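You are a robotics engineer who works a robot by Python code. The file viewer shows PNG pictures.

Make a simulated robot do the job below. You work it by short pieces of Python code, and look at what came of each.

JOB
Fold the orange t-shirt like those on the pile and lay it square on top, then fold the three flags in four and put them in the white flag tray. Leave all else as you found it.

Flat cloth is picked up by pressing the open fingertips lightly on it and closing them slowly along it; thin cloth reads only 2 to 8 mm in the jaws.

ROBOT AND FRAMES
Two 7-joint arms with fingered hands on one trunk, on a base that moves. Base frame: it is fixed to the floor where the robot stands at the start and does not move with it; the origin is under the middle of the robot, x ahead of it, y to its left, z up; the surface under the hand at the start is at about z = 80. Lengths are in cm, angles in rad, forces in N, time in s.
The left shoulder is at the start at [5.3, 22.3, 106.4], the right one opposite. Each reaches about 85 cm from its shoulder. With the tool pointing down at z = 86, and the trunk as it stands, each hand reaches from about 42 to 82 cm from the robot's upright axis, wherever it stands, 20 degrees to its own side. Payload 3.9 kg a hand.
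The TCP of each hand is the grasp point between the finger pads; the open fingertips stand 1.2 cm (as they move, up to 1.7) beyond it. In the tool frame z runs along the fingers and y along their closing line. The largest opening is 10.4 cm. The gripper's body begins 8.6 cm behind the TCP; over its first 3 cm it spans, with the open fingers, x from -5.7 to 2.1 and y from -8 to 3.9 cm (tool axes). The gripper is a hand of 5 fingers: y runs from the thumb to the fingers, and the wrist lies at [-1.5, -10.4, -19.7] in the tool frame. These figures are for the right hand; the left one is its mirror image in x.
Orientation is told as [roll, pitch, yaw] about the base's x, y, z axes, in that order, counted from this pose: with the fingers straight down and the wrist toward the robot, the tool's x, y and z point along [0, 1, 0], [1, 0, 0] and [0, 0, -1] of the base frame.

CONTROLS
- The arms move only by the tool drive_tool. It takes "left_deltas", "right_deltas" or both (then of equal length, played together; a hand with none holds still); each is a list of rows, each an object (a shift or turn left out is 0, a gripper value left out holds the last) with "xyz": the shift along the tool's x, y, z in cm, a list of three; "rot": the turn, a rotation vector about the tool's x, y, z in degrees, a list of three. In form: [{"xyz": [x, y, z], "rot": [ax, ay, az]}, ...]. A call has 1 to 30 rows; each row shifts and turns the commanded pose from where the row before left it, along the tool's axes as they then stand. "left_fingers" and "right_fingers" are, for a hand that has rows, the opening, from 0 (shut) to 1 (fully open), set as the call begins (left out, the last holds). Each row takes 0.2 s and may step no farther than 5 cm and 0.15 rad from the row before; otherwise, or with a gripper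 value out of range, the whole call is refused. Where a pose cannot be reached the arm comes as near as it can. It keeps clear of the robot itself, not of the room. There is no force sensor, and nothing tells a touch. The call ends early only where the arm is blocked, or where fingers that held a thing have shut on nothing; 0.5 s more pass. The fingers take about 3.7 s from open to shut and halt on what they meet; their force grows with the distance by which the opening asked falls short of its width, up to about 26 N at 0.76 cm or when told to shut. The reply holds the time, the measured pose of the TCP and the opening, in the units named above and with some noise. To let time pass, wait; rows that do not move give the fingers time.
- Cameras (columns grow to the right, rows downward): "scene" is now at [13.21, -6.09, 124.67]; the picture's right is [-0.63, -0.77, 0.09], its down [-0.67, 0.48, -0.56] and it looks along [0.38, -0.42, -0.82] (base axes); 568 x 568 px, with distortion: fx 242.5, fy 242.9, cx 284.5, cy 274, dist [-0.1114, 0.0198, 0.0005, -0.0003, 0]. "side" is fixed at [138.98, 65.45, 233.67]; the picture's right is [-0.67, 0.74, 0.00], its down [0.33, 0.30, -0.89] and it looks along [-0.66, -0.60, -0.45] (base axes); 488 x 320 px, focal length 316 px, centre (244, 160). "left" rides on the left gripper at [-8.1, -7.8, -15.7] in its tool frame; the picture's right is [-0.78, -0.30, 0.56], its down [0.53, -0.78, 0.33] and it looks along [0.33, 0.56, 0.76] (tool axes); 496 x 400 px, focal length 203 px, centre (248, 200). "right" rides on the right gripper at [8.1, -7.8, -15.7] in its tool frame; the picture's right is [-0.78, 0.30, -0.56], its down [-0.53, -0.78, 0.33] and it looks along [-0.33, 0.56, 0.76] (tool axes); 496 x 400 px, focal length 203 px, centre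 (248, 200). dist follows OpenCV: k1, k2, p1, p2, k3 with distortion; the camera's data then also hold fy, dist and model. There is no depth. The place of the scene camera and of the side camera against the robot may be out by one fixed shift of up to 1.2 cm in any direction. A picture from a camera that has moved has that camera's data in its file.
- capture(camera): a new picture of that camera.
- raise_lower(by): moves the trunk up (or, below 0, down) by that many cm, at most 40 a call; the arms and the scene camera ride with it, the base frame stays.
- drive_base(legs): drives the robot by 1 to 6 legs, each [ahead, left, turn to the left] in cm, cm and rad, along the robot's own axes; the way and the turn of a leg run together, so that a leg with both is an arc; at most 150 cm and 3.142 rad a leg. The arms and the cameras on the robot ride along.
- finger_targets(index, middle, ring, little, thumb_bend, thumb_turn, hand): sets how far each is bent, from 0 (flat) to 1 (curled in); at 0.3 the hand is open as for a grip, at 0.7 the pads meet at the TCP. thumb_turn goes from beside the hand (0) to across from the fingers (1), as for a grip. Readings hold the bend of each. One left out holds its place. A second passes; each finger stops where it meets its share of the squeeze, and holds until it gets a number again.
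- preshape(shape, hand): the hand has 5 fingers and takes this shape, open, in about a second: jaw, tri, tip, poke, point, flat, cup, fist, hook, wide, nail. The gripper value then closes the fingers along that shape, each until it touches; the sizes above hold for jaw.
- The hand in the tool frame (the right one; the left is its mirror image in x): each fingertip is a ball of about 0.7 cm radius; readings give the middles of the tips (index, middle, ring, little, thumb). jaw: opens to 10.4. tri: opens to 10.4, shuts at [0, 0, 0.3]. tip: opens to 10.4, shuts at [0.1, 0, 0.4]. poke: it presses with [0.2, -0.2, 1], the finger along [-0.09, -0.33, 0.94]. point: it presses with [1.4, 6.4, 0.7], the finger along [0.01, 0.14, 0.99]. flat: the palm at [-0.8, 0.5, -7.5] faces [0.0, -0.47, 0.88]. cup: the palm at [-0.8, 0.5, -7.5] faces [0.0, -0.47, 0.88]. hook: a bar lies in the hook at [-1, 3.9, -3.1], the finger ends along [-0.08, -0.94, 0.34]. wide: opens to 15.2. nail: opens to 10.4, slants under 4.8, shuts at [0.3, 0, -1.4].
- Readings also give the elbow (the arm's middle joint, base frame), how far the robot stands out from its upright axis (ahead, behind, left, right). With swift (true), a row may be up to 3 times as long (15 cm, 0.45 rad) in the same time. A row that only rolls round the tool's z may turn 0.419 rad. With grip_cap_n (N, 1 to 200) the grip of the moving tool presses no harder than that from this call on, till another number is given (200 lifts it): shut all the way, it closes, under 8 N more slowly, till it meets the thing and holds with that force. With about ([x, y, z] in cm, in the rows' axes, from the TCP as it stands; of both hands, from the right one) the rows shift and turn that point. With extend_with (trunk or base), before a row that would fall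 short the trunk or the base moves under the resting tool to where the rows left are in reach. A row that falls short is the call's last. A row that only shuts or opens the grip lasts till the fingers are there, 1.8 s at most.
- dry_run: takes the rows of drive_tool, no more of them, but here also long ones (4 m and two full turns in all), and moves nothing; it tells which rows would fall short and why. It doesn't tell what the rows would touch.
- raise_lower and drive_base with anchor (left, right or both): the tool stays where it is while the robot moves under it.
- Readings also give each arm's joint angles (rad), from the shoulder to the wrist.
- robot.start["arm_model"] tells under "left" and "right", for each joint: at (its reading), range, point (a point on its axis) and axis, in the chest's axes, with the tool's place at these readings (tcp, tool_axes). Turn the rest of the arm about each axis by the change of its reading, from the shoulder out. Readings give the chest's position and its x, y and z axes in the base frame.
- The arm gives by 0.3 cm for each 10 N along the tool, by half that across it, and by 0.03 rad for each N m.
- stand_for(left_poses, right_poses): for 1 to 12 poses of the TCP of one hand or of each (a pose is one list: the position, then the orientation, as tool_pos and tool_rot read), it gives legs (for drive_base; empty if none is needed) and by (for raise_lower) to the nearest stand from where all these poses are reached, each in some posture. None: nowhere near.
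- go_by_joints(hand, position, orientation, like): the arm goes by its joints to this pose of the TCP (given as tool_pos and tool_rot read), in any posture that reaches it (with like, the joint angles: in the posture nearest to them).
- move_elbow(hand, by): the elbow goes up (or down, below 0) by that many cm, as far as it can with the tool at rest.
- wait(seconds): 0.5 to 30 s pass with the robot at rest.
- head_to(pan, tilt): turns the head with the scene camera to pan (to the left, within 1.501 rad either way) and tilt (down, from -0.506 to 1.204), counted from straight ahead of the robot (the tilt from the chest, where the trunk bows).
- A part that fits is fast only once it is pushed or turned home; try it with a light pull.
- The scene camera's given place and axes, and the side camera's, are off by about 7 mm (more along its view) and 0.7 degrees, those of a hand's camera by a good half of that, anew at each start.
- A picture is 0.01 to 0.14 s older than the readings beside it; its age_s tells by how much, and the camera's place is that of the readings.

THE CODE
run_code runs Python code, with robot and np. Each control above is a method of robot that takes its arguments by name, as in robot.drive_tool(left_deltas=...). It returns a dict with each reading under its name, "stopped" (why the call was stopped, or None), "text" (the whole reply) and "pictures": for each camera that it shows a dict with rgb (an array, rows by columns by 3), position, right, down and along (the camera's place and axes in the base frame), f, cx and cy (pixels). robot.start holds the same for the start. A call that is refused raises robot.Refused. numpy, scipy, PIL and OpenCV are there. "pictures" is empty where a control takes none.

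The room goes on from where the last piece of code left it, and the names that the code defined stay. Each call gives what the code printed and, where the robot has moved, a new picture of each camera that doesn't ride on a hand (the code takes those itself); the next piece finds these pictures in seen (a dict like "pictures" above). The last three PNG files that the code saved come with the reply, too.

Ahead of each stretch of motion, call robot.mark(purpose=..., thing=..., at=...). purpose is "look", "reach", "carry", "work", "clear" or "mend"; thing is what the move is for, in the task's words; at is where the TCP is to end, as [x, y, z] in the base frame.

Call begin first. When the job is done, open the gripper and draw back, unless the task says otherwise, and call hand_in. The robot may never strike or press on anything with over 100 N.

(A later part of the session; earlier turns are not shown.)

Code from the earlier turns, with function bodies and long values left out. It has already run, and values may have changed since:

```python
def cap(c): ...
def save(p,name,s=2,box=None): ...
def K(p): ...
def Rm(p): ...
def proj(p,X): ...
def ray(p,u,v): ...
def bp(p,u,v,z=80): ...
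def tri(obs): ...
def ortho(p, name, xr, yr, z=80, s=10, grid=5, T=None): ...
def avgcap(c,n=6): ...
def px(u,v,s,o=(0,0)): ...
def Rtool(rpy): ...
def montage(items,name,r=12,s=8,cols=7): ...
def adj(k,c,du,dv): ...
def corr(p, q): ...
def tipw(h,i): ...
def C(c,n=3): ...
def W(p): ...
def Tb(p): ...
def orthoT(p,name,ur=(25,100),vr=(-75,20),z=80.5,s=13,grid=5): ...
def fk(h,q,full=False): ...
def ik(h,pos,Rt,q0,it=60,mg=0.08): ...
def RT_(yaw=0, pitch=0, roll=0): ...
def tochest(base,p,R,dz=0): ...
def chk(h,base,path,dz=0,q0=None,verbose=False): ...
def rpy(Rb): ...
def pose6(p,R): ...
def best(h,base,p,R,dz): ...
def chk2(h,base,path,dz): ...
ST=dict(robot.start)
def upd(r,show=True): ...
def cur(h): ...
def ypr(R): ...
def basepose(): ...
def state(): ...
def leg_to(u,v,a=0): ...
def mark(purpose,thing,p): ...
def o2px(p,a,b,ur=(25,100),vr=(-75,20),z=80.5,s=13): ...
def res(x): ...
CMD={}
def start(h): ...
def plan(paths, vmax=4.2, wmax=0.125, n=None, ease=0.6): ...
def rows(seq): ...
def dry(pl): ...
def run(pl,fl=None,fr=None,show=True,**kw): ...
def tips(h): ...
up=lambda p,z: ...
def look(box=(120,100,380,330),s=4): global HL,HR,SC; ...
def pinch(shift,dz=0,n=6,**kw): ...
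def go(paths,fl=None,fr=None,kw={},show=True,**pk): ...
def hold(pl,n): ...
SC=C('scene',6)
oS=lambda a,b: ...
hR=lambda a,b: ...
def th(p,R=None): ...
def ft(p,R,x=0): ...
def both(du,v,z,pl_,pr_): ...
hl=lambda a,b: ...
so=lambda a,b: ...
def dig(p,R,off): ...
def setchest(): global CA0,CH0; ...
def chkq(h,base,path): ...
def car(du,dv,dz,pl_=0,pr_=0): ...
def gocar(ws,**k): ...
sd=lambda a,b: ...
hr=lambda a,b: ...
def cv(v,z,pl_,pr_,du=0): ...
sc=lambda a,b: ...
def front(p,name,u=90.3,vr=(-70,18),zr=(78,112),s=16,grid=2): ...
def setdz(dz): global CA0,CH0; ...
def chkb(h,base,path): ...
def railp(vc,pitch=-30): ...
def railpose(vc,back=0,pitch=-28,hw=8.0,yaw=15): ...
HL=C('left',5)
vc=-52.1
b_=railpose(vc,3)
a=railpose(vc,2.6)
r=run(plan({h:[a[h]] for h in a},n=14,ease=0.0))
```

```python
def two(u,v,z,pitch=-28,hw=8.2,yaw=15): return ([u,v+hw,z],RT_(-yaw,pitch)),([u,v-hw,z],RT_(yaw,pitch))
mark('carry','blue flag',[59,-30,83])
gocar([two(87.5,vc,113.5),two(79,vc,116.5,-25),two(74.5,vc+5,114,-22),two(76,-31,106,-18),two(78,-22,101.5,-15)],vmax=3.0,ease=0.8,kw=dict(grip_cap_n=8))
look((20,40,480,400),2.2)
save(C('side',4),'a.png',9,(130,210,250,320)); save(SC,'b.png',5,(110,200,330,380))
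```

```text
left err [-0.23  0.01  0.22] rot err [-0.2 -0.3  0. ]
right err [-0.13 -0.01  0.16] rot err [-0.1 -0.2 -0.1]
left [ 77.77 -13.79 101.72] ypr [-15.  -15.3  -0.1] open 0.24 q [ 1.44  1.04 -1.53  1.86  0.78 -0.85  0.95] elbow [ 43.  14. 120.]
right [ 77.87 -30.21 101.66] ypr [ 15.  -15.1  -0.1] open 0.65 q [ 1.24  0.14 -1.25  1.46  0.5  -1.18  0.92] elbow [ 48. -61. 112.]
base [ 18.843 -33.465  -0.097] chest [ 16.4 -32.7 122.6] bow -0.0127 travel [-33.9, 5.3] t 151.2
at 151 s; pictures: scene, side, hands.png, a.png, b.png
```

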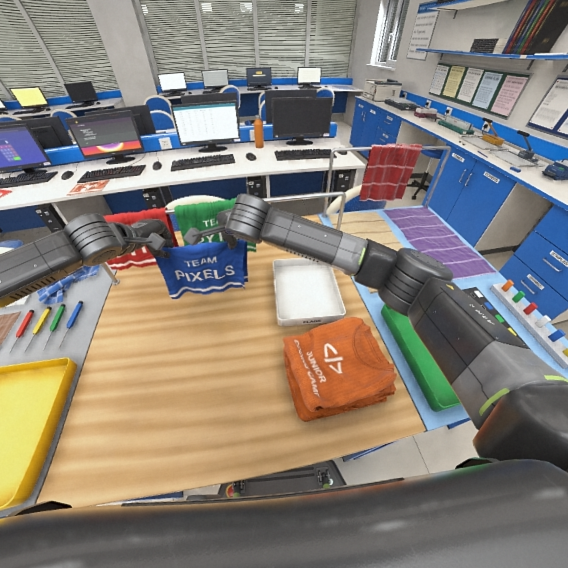

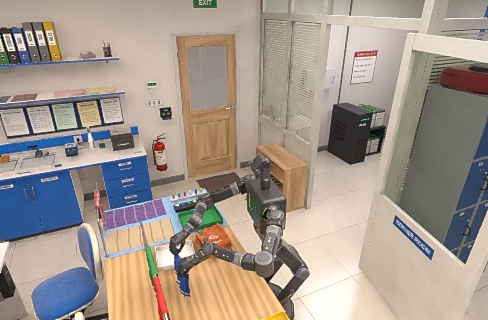

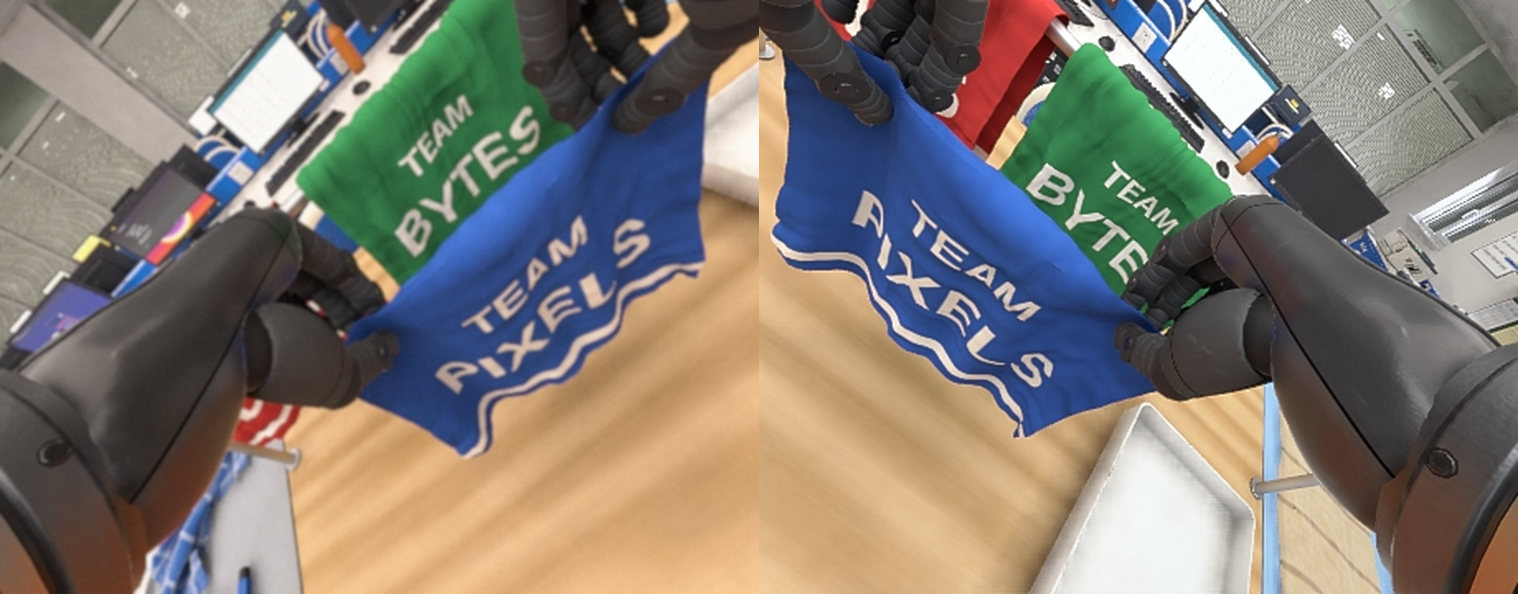

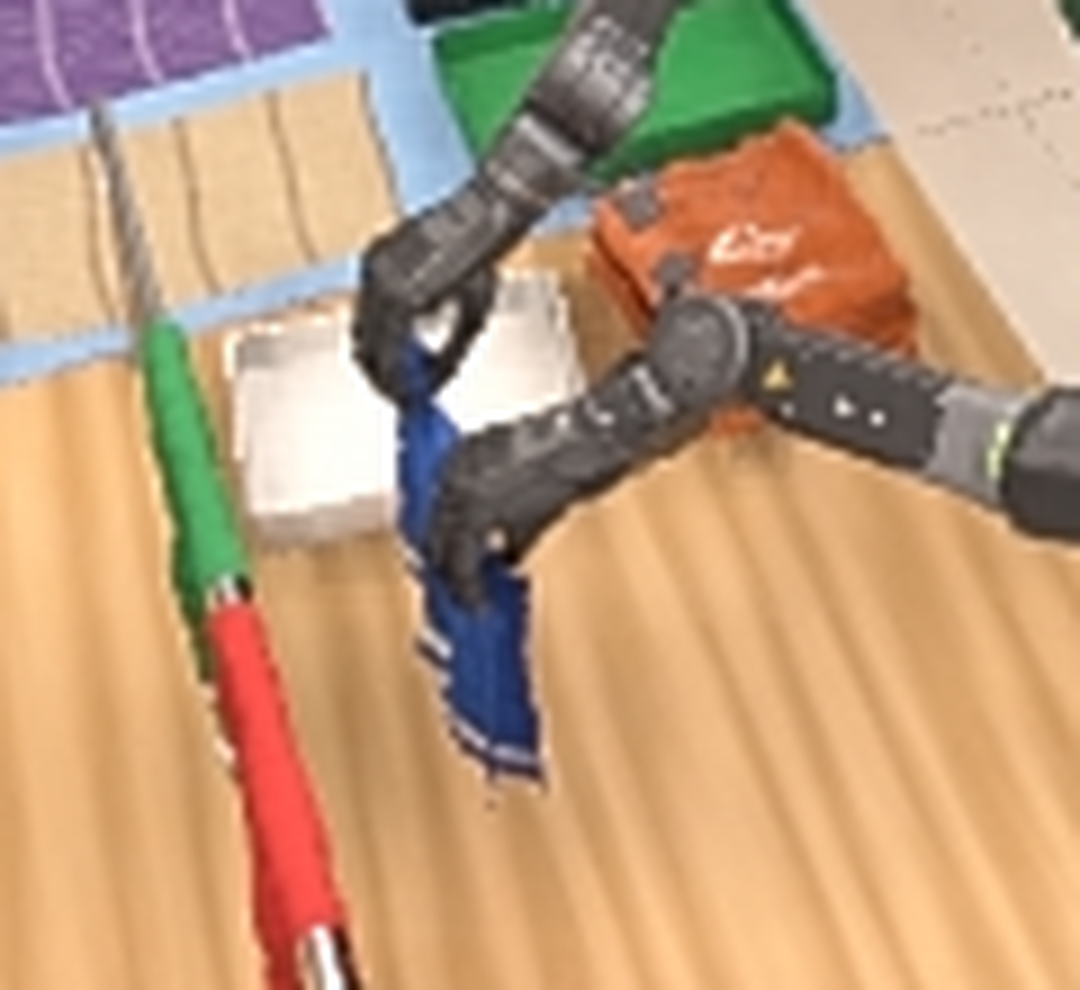

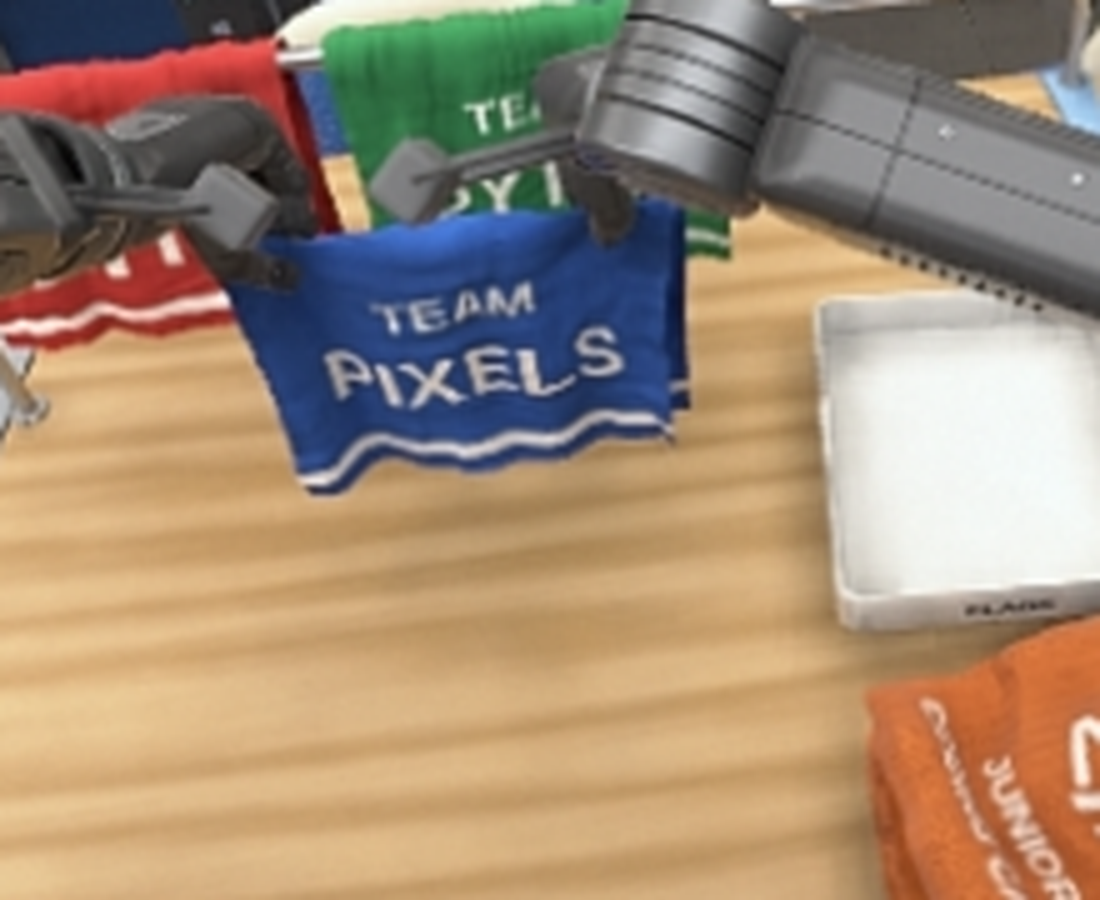

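```python
gocar([two(76.3,-22,98.2,-16),two(71,-22,94,-19),two(64,-22,88,-25),two(58,-22,82.9,-32)],vmax=2.2,ease=0.7)
look((20,40,480,400),2.2)
orthoT(C('side',4),'a.png',(50,85),(-40,-4),z=80.6,s=24); orthoT(SC,'b.png',(50,85),(-40,-4),z=80.6,s=24)
```

```text
left err [-0.18 -0.02  0.07] rot err [-0.2 -0.2  0.1]
right err [-0.05  0.03  0.13] rot err [-0.   0.  -0.2]
left [ 57.82 -13.82  82.97] ypr [-14.8 -32.2  -0.2] open 0.24 q [ 0.56  1.18 -1.6   2.16 -0.83 -1.    1.95] elbow [ 33.  17. 110.]
right [ 57.95 -30.17  83.03] ypr [ 14.8 -32.    0. ] open 0.65 q [ 0.65  0.35 -1.6   1.89 -0.57 -1.22  1.48] elbow [ 36. -67.  97.]
base [ 18.843 -33.465  -0.097] chest [ 16.2 -32.7 122.5] bow -0.0111 travel [-33.9, 5.3] t 155.5
at 156 s; pictures: scene, side, hands.png, a.png, b.png
```

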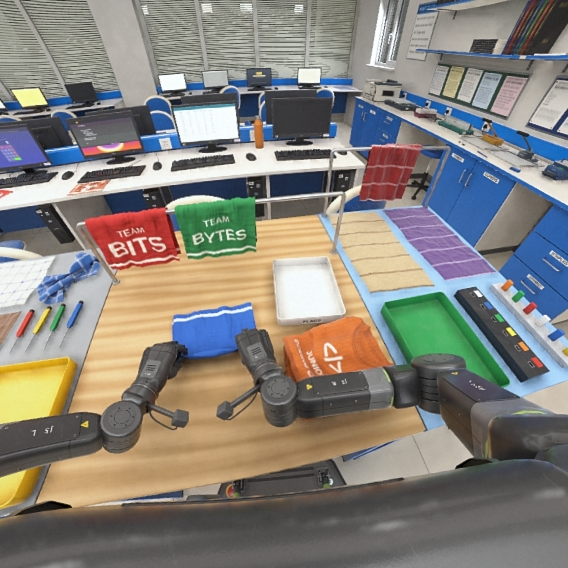

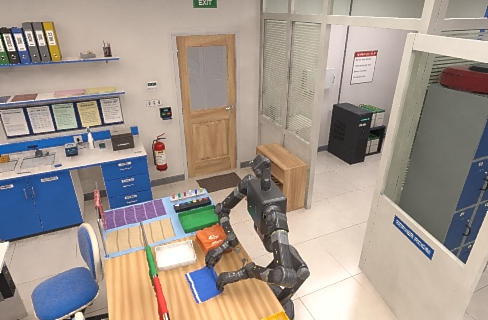

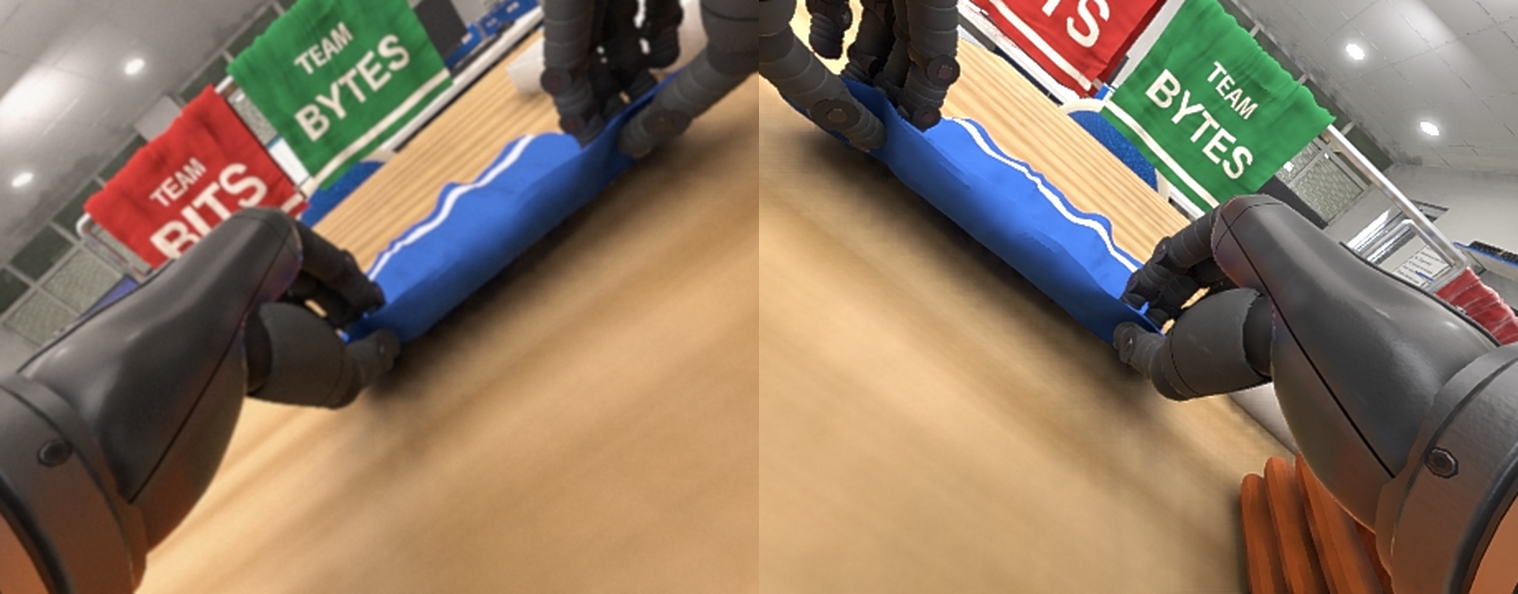

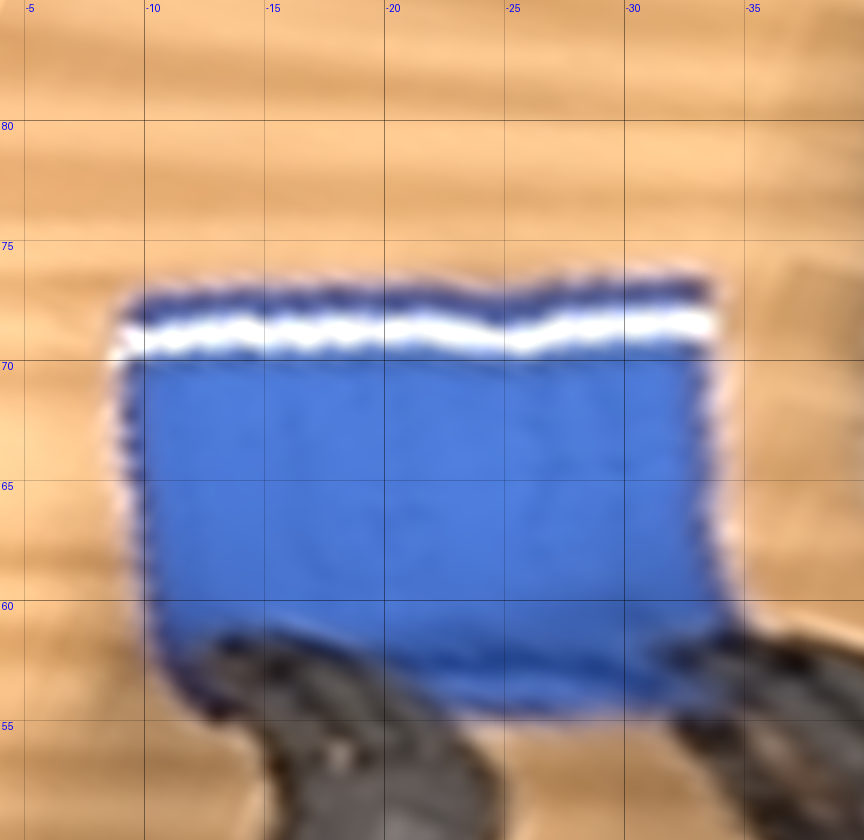

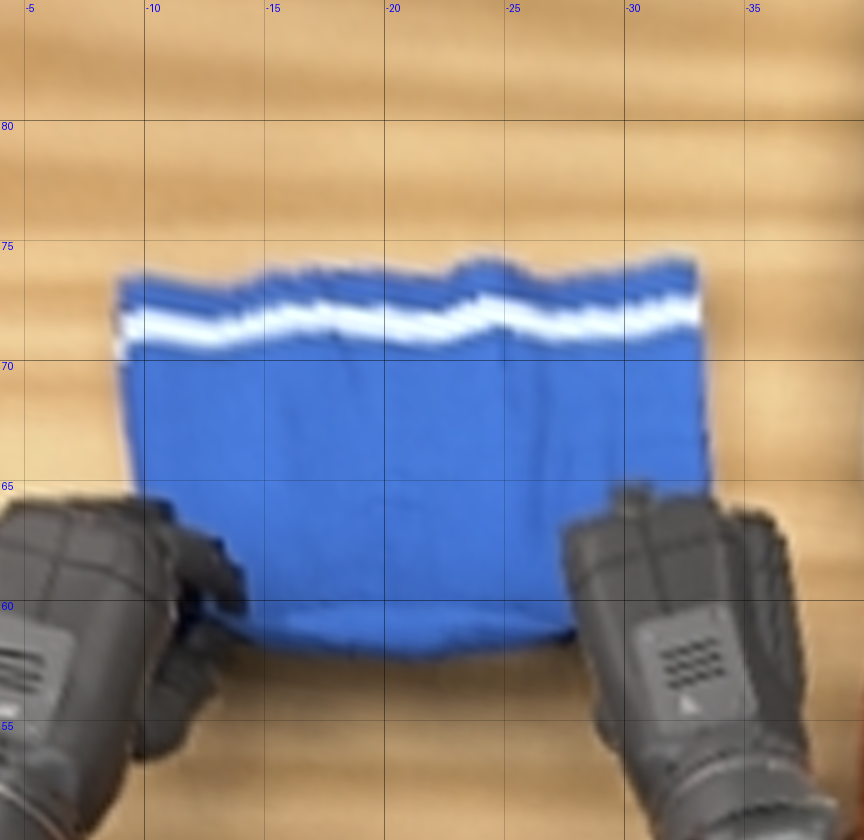

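```python
mark('reach','blue flag',[70,-21.5,82])
rel=plan({'left':[two(56.3,-22,83.6,-28)[0],two(55,-22,86.5,-18,8.2,22)[0],([57,-18,88],RT_(-58,-4)),([58,-22,85],RT_(-90))],
          'right':[two(56.3,-22,83.6,-28)[1],two(55.5,-22,87,-18,8.2,22)[1],([65,-28,89],RT_(58,-4)),([69.8,-21.5,85],RT_(90))]},vmax=2.8,wmax=0.13,ease=0.5)
dry(rel)
```

```text
14 rows: every row is in reach
left fingertips at the last pose, as now bent (base frame): [[43.1, -44.2, 84.8], [44.8, -44.3, 84.7], [46.2, -45.0, 85.1], [47.7, -45.6, 86.4], [44.0, -43.1, 85.0]]
right fingertips at the last pose, as now bent (base frame): [[54.7, -46.9, 84.8], [56.1, -48.1, 84.8], [57.5, -48.9, 85.1], [59.0, -49.2, 86.3], [54.5, -48.6, 85.0]]
at 156 s; pictures: scene, side
```

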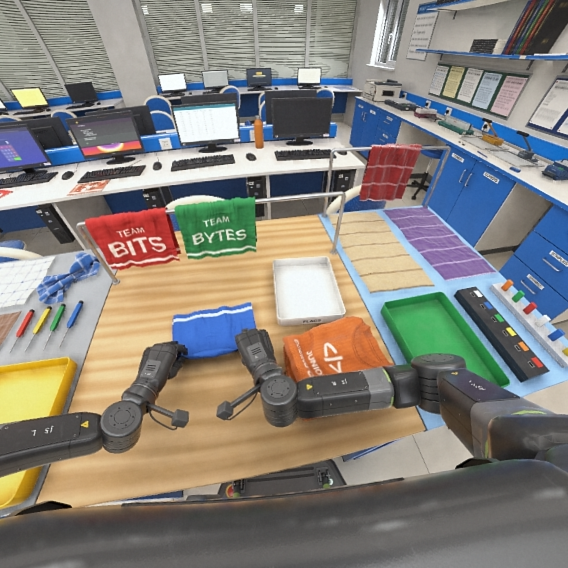

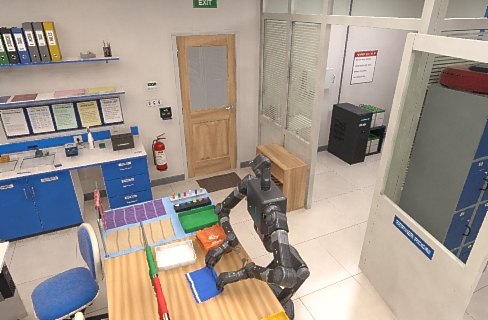

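```python
run(hold(rel,3),0.43,0.43)
look((60,40,440,400),2.7)
orthoT(C('side',4),'a.png',(50,85),(-40,-4),z=80.6,s=24); orthoT(HL,'b.png',(50,85),(-40,-4),z=80.6,s=24)
```

```text
left err [-0.15  0.01  0.07] rot err [-0.2 -0.   0.2]
right err [-0.04 -0.05  0.15] rot err [-0.  -0.1 -0.2]
left [ 57.85 -21.99  85.07] ypr [-89.8  -0.2   0. ] open 4.32 q [ 1.45  0.93 -1.98  1.87  1.82 -0.57 -0.8 ] elbow [ 46.  12. 119.]
right [ 69.76 -21.55  85.15] ypr [89.8  0.  -0.1] open 4.4 q [ 1.22 -0.16 -1.5   0.7   1.79 -0.97 -1.01] elbow [ 49. -51. 111.]
base [ 18.843 -33.465  -0.097] chest [ 16.5 -32.7 122.4] bow -0.0131 travel [-33.9, 5.3] t 161.1
at 161 s; pictures: scene, side, hands.png, a.png, b.png
```

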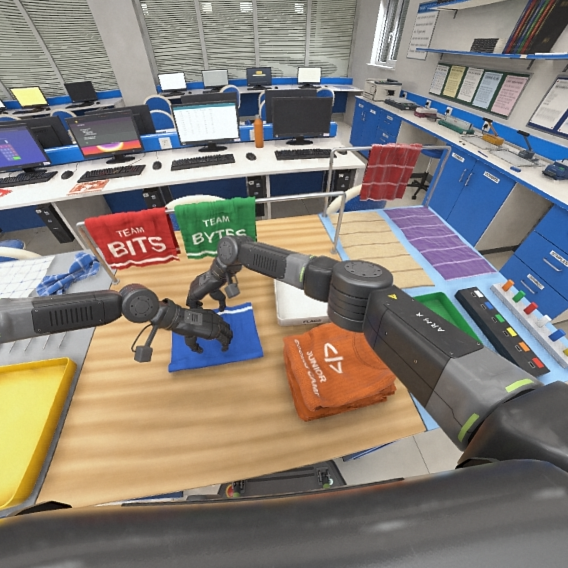

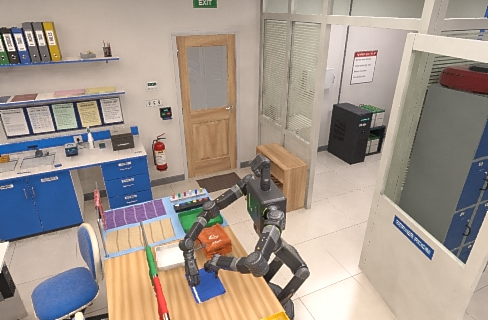

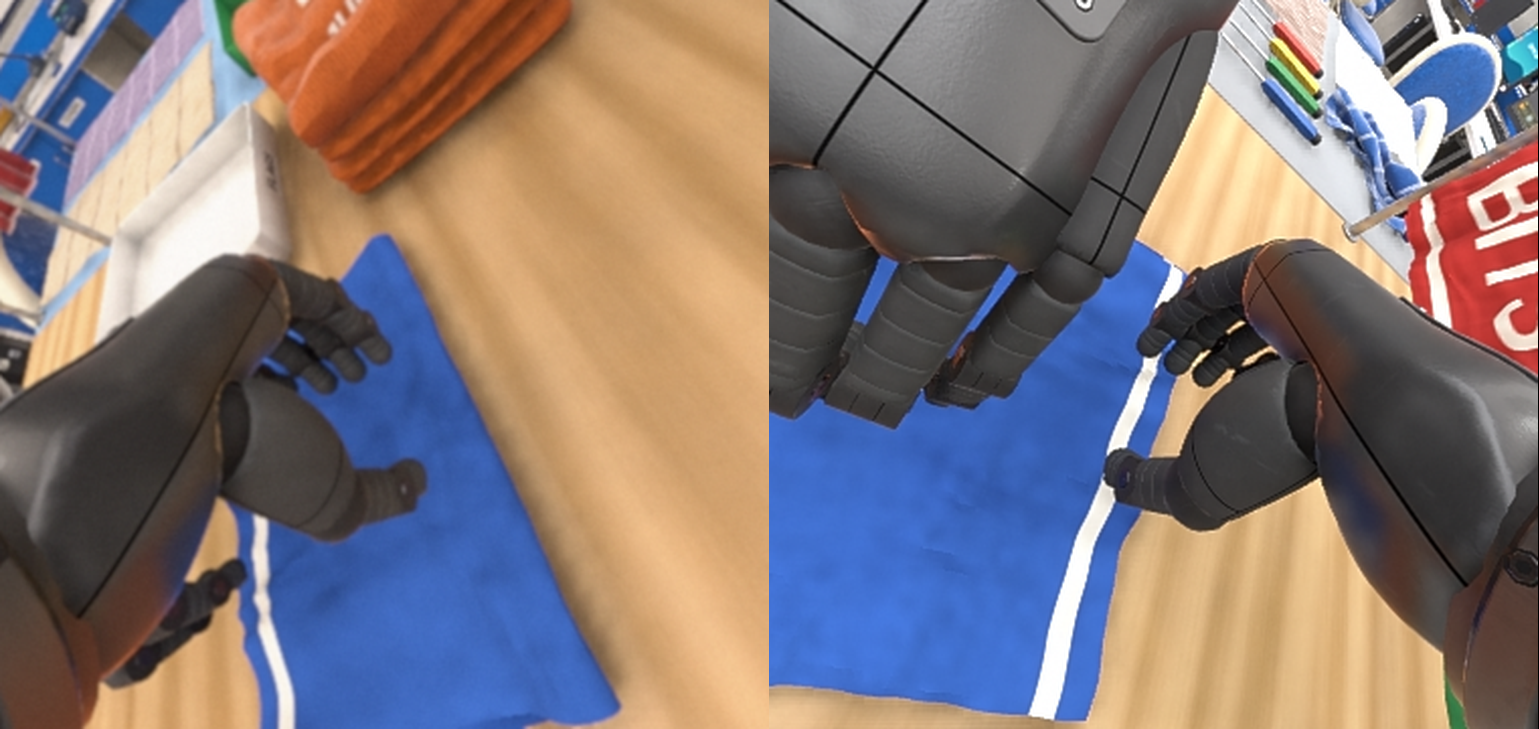

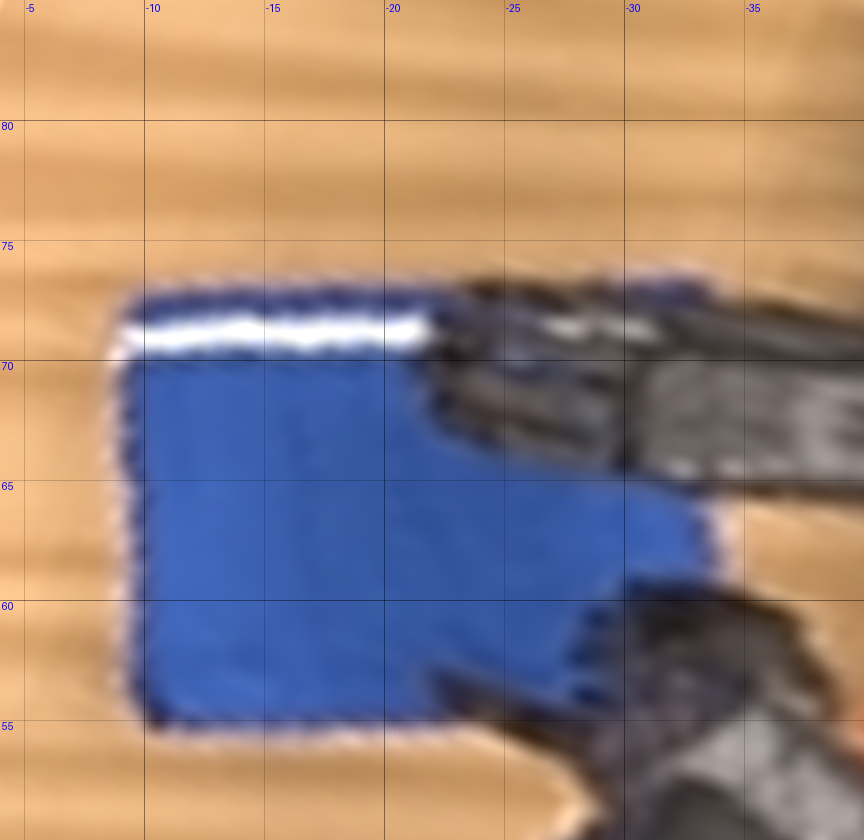

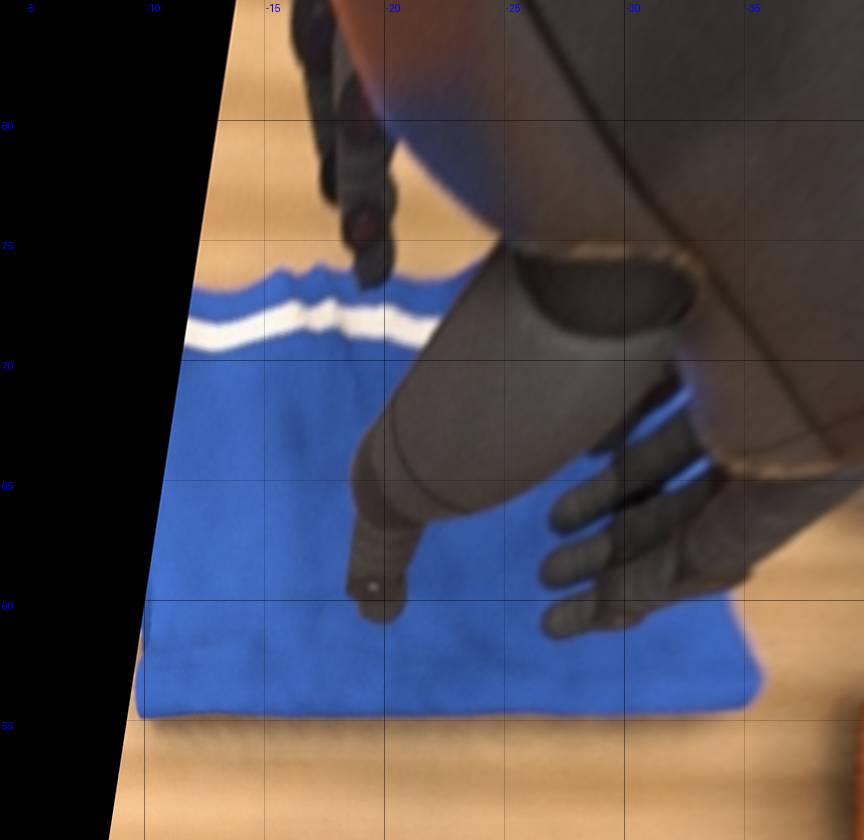

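```python
GL=np.array([57.5,-22.0,0]); GR=np.array([69.3,-21.4,0])
go({'left':[(up(GL,81.0),RT_(-88))],'right':[(up(GR,80.95),RT_(92))]},vmax=1.3,ease=0.9)
mark('work','blue flag',up(GR,81.3))
pinch({'left':0,'right':0},n=8,grip_cap_n=8)
for h in['left','right']: print(ST[h+'_fingertips'])
look()
```

```text
left err [-0.12 -0.01  0.3 ] rot err [-0.1 -0.5  0.1]
right err [-0.03  0.02  0.33] rot err [-0.1 -0.4 -0. ]
left [ 57.38 -22.01  81.3 ] ypr [-87.9  -0.1   0.5] open 4.35 q [ 1.39  0.89 -2.03  1.83  1.76 -0.46 -0.77] elbow [ 46.  11. 117.]
right [ 69.27 -21.38  81.28] ypr [92.   0.1 -0.4] open 4.43 q [ 1.15 -0.23 -1.48  0.54  1.79 -0.97 -1.18] elbow [ 47. -49. 110.]
base [ 18.843 -33.465  -0.097] chest [ 16.4 -32.7 122.5] bow -0.0122 travel [-33.9, 5.3] t 162.3
left err [-0.05 -0.05  0.38] rot err [-0.1 -0.6 -0.1]
right err [-0.11  0.05  0.38] rot err [-0.3 -0.3 -0. ]
left [ 57.45 -22.05  81.38] ypr [-88.1  -0.1   0.6] open 0.0 q [ 1.39  0.89 -2.03  1.83  1.76 -0.46 -0.78] elbow [ 46.  11. 117.]
right [ 69.19 -21.35  81.33] ypr [92.   0.3 -0.3] open 0.0 q [ 1.15 -0.23 -1.48  0.54  1.79 -0.97 -1.17] elbow [ 47. -49. 110.]
base [ 18.843 -33.465  -0.097] chest [ 16.3 -32.7 122.5] bow -0.0119 travel [-33.9, 5.3] t 166.1
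[[-0.59, 0.45, 0.41], [1.09, 0.58, 0.44], [2.78, 0.1, 0.13], [4.29, 0.21, -1.23], [0.0, -1.25, 0.39]]
[[0.66, 0.29, 0.39], [-1.06, 0.38, 0.39], [-2.77, -0.04, -0.04], [-4.36, 0.14, -1.17], [-0.05, -1.21, 0.29]]
at 166 s; pictures: scene, side, hands.png
```

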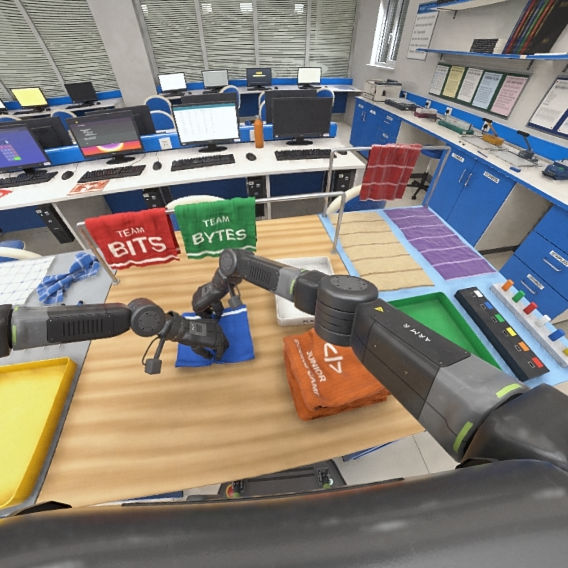

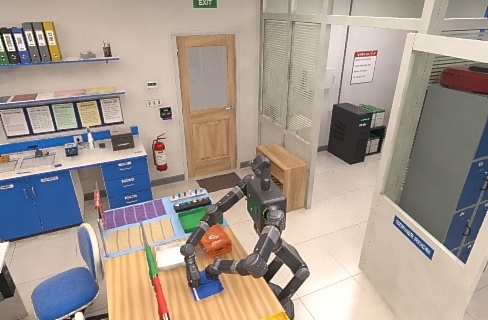

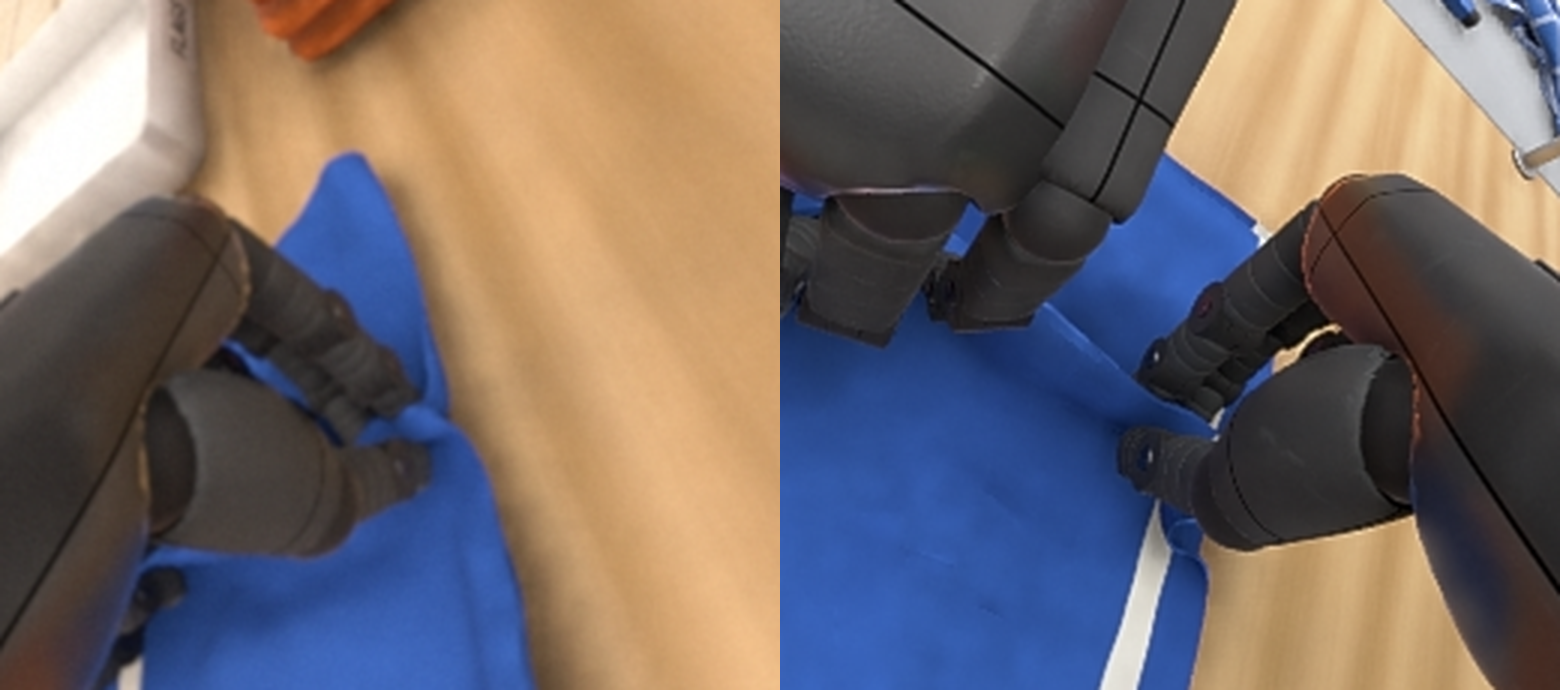

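```python
import inspect
print(CMD)
print(cur('left'),cur('right'))
```

```text
{'left': (array([ 57.5, -22. ,  81. ]), array([[ 9.99390827e-01,  3.48994967e-02,  5.88777426e-36],
       [ 3.48994967e-02, -9.99390827e-01, -3.09614186e-33],
       [-1.02169605e-34,  3.09446125e-33, -1.00000000e+00]])), 'right': (array([ 69.3 , -21.4 ,  80.95]), array([[-9.99390827e-01, -3.48994967e-02, -5.63846406e-36],
       [-3.48994967e-02,  9.99390827e-01,  3.08185889e-33],
       [-1.01920295e-34,  3.08017828e-33, -1.00000000e+00]]))}
(array([ 57.45402157, -22.04880735,  81.38      ]), array([[ 0.99937831,  0.03378983,  0.0100617 ],
       [ 0.03380819, -0.99942696, -0.00166086],
       [ 0.00999981,  0.002     , -0.999948  ]])) (array([ 69.19020579, -21.35276146,  81.33      ]), array([[-0.99940176, -0.03419658,  0.00516804],
       [-0.03422156,  0.99940262, -0.00482601],
       [-0.00499992, -0.00499998, -0.999975  ]]))
at 166 s; pictures: none, as the robot has not moved
```

```python
look()
save(SC,'scene.png',2)
SD=C('side',2); save(SD,'side.png',3,(100,60,400,260))
```

```text
at 166 s; pictures: hands.png, scene.png, side.png
```

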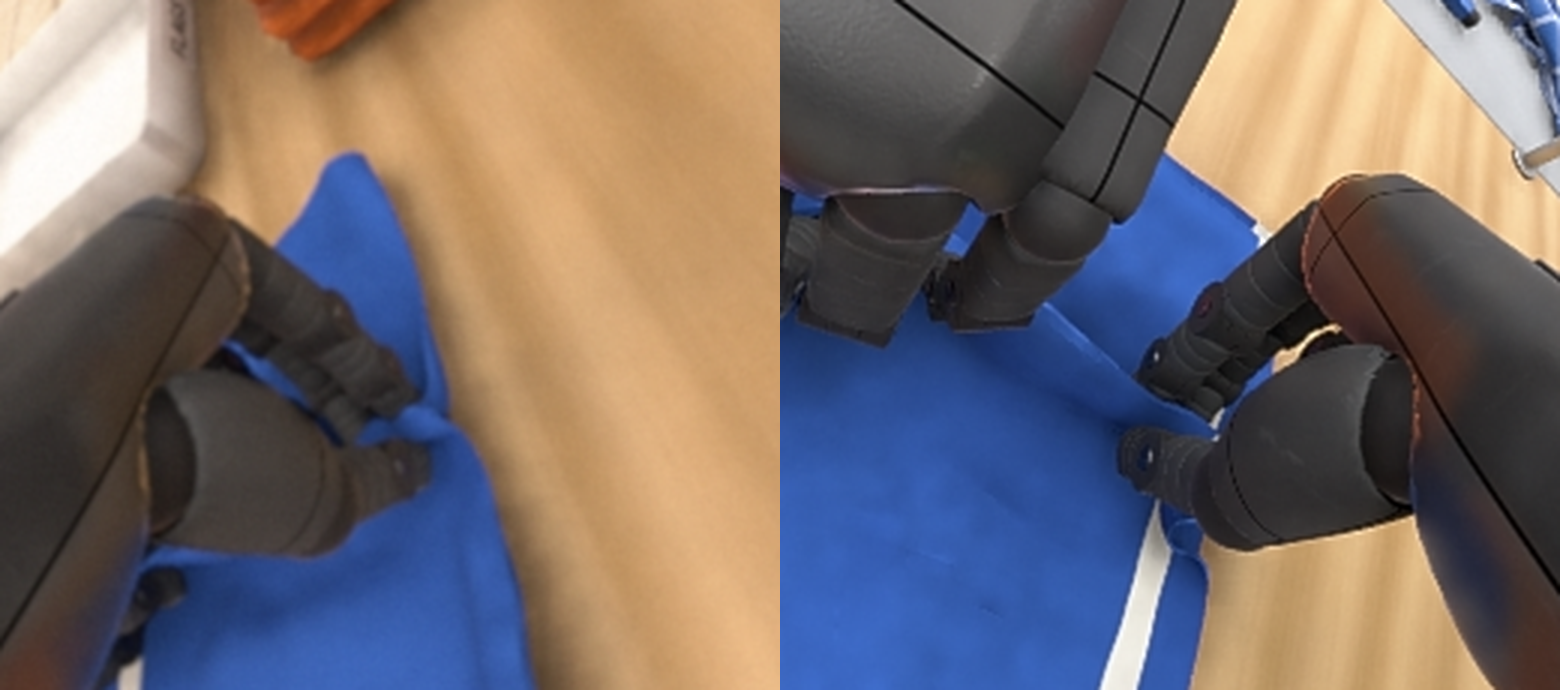

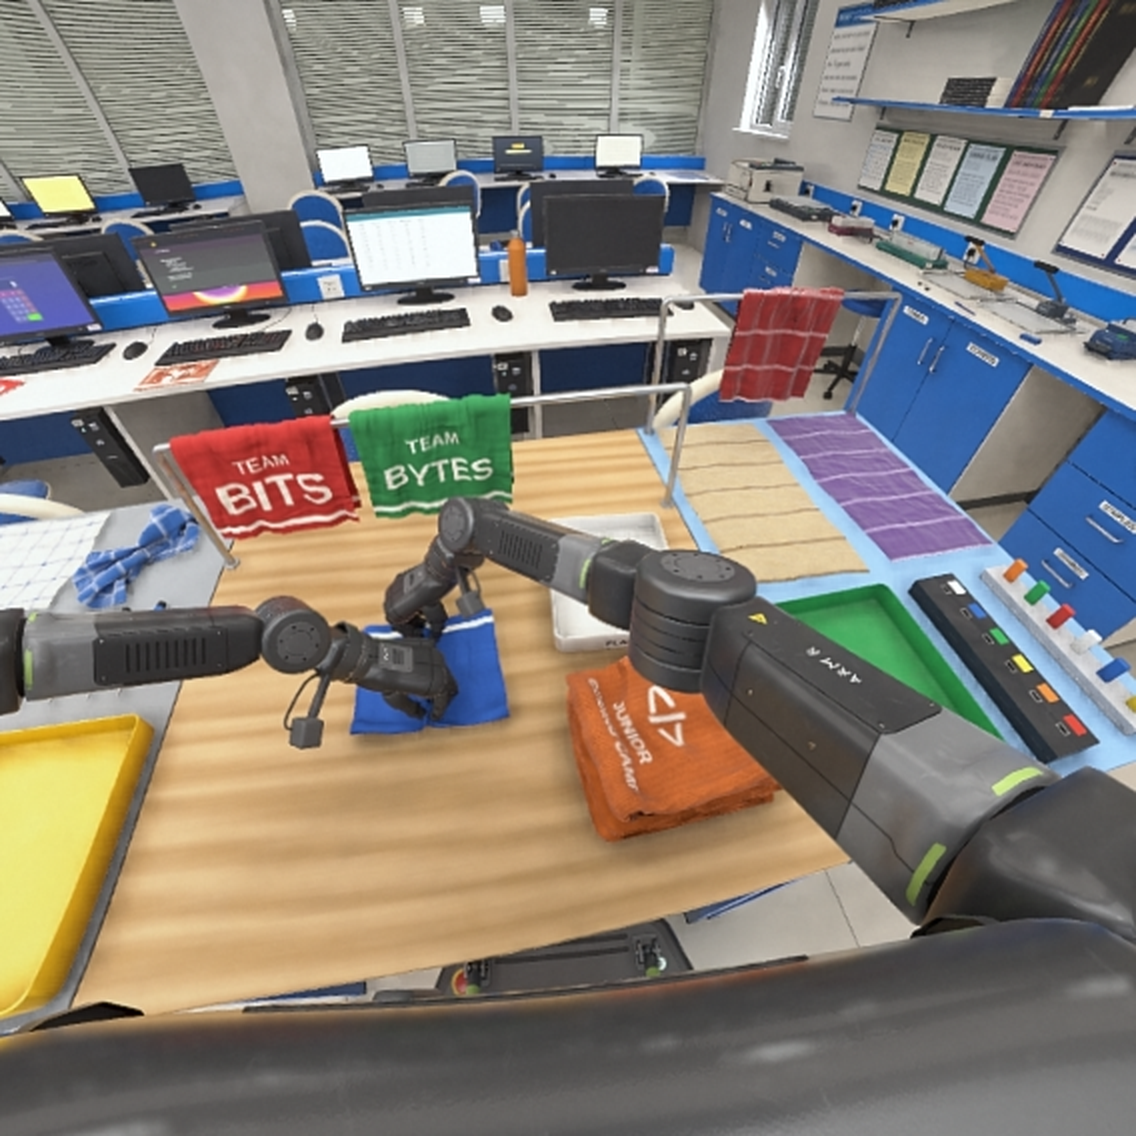

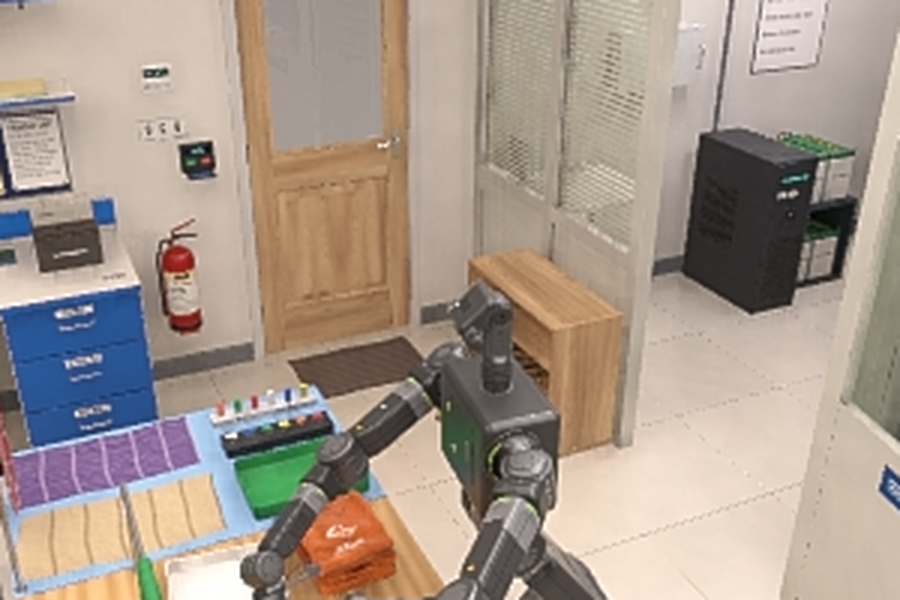

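```python
full={'left':[([57.7,-22,87],RT_(-88)),([60,-24,94.5],RT_(-89,0,5)),([66,-33,95.5],RT_(-92,0,12)),([67.5,-44,92.5],RT_(-94,0,14)),([68,-51,87],RT_(-94,0,14)),([68,-55,83],RT_(-94,0,14))],
      'right':[([69.5,-21.4,87],RT_(92)),([71.8,-23.7,94.5],RT_(91,0,-6)),([77.8,-33.5,95.5],RT_(88,0,-16)),([79.3,-44.8,92.5],RT_(86,0,-20)),([79.7,-51.9,87],RT_(86,0,-20)),([79.7,-55.9,83],RT_(86,0,-20))]}
dry(plan(full,vmax=2.8))
mark('work','blue flag',[71.8,-23.7,94.5])
go({h:w[:2] for h,w in full.items()},vmax=1.8,ease=0.8,kw=dict(grip_cap_n=8))
look((60,60,440,400),3); save(SC,'scene.png',4,(120,220,400,420))
SD=C('side',2); save(SD,'side.png',6,(110,200,270,320))
```

```text
25 rows: every row is in reach
left fingertips at the last pose, as now bent (base frame): [[38.9, -78.0, 82.6], [40.3, -79.0, 83.0], [41.9, -79.3, 83.7], [42.8, -79.9, 85.4], [40.2, -76.9, 82.7]]
right fingertips at the last pose, as now bent (base frame): [[49.7, -83.0, 82.6], [51.1, -83.7, 83.2], [52.2, -84.7, 84.1], [53.2, -85.0, 85.8], [49.4, -84.6, 82.9]]
left err [-0.19  0.04  0.11] rot err [ 0.1 -0.2 -0.2]
right err [-0.08  0.    0.19] rot err [-0.3 -0.2  0. ]
left [ 59.81 -23.96  94.61] ypr [-89.2   0.1   5.2] open 0.0 q [ 1.67  0.94 -1.95  2.    1.76 -0.66 -0.59] elbow [ 46.  12. 124.]
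right [ 71.72 -23.7   94.69] ypr [91.   0.3 -6.2] open 0.0 q [ 1.38 -0.02 -1.48  0.96  1.75 -1.   -0.88] elbow [ 50. -56. 116.]
base [ 18.843 -33.465  -0.097] chest [ 16.5 -32.7 122.5] bow -0.013 travel [-33.9, 5.3] t 168.6
at 169 s; pictures: scene, side, hands.png, scene.png, side.png
```

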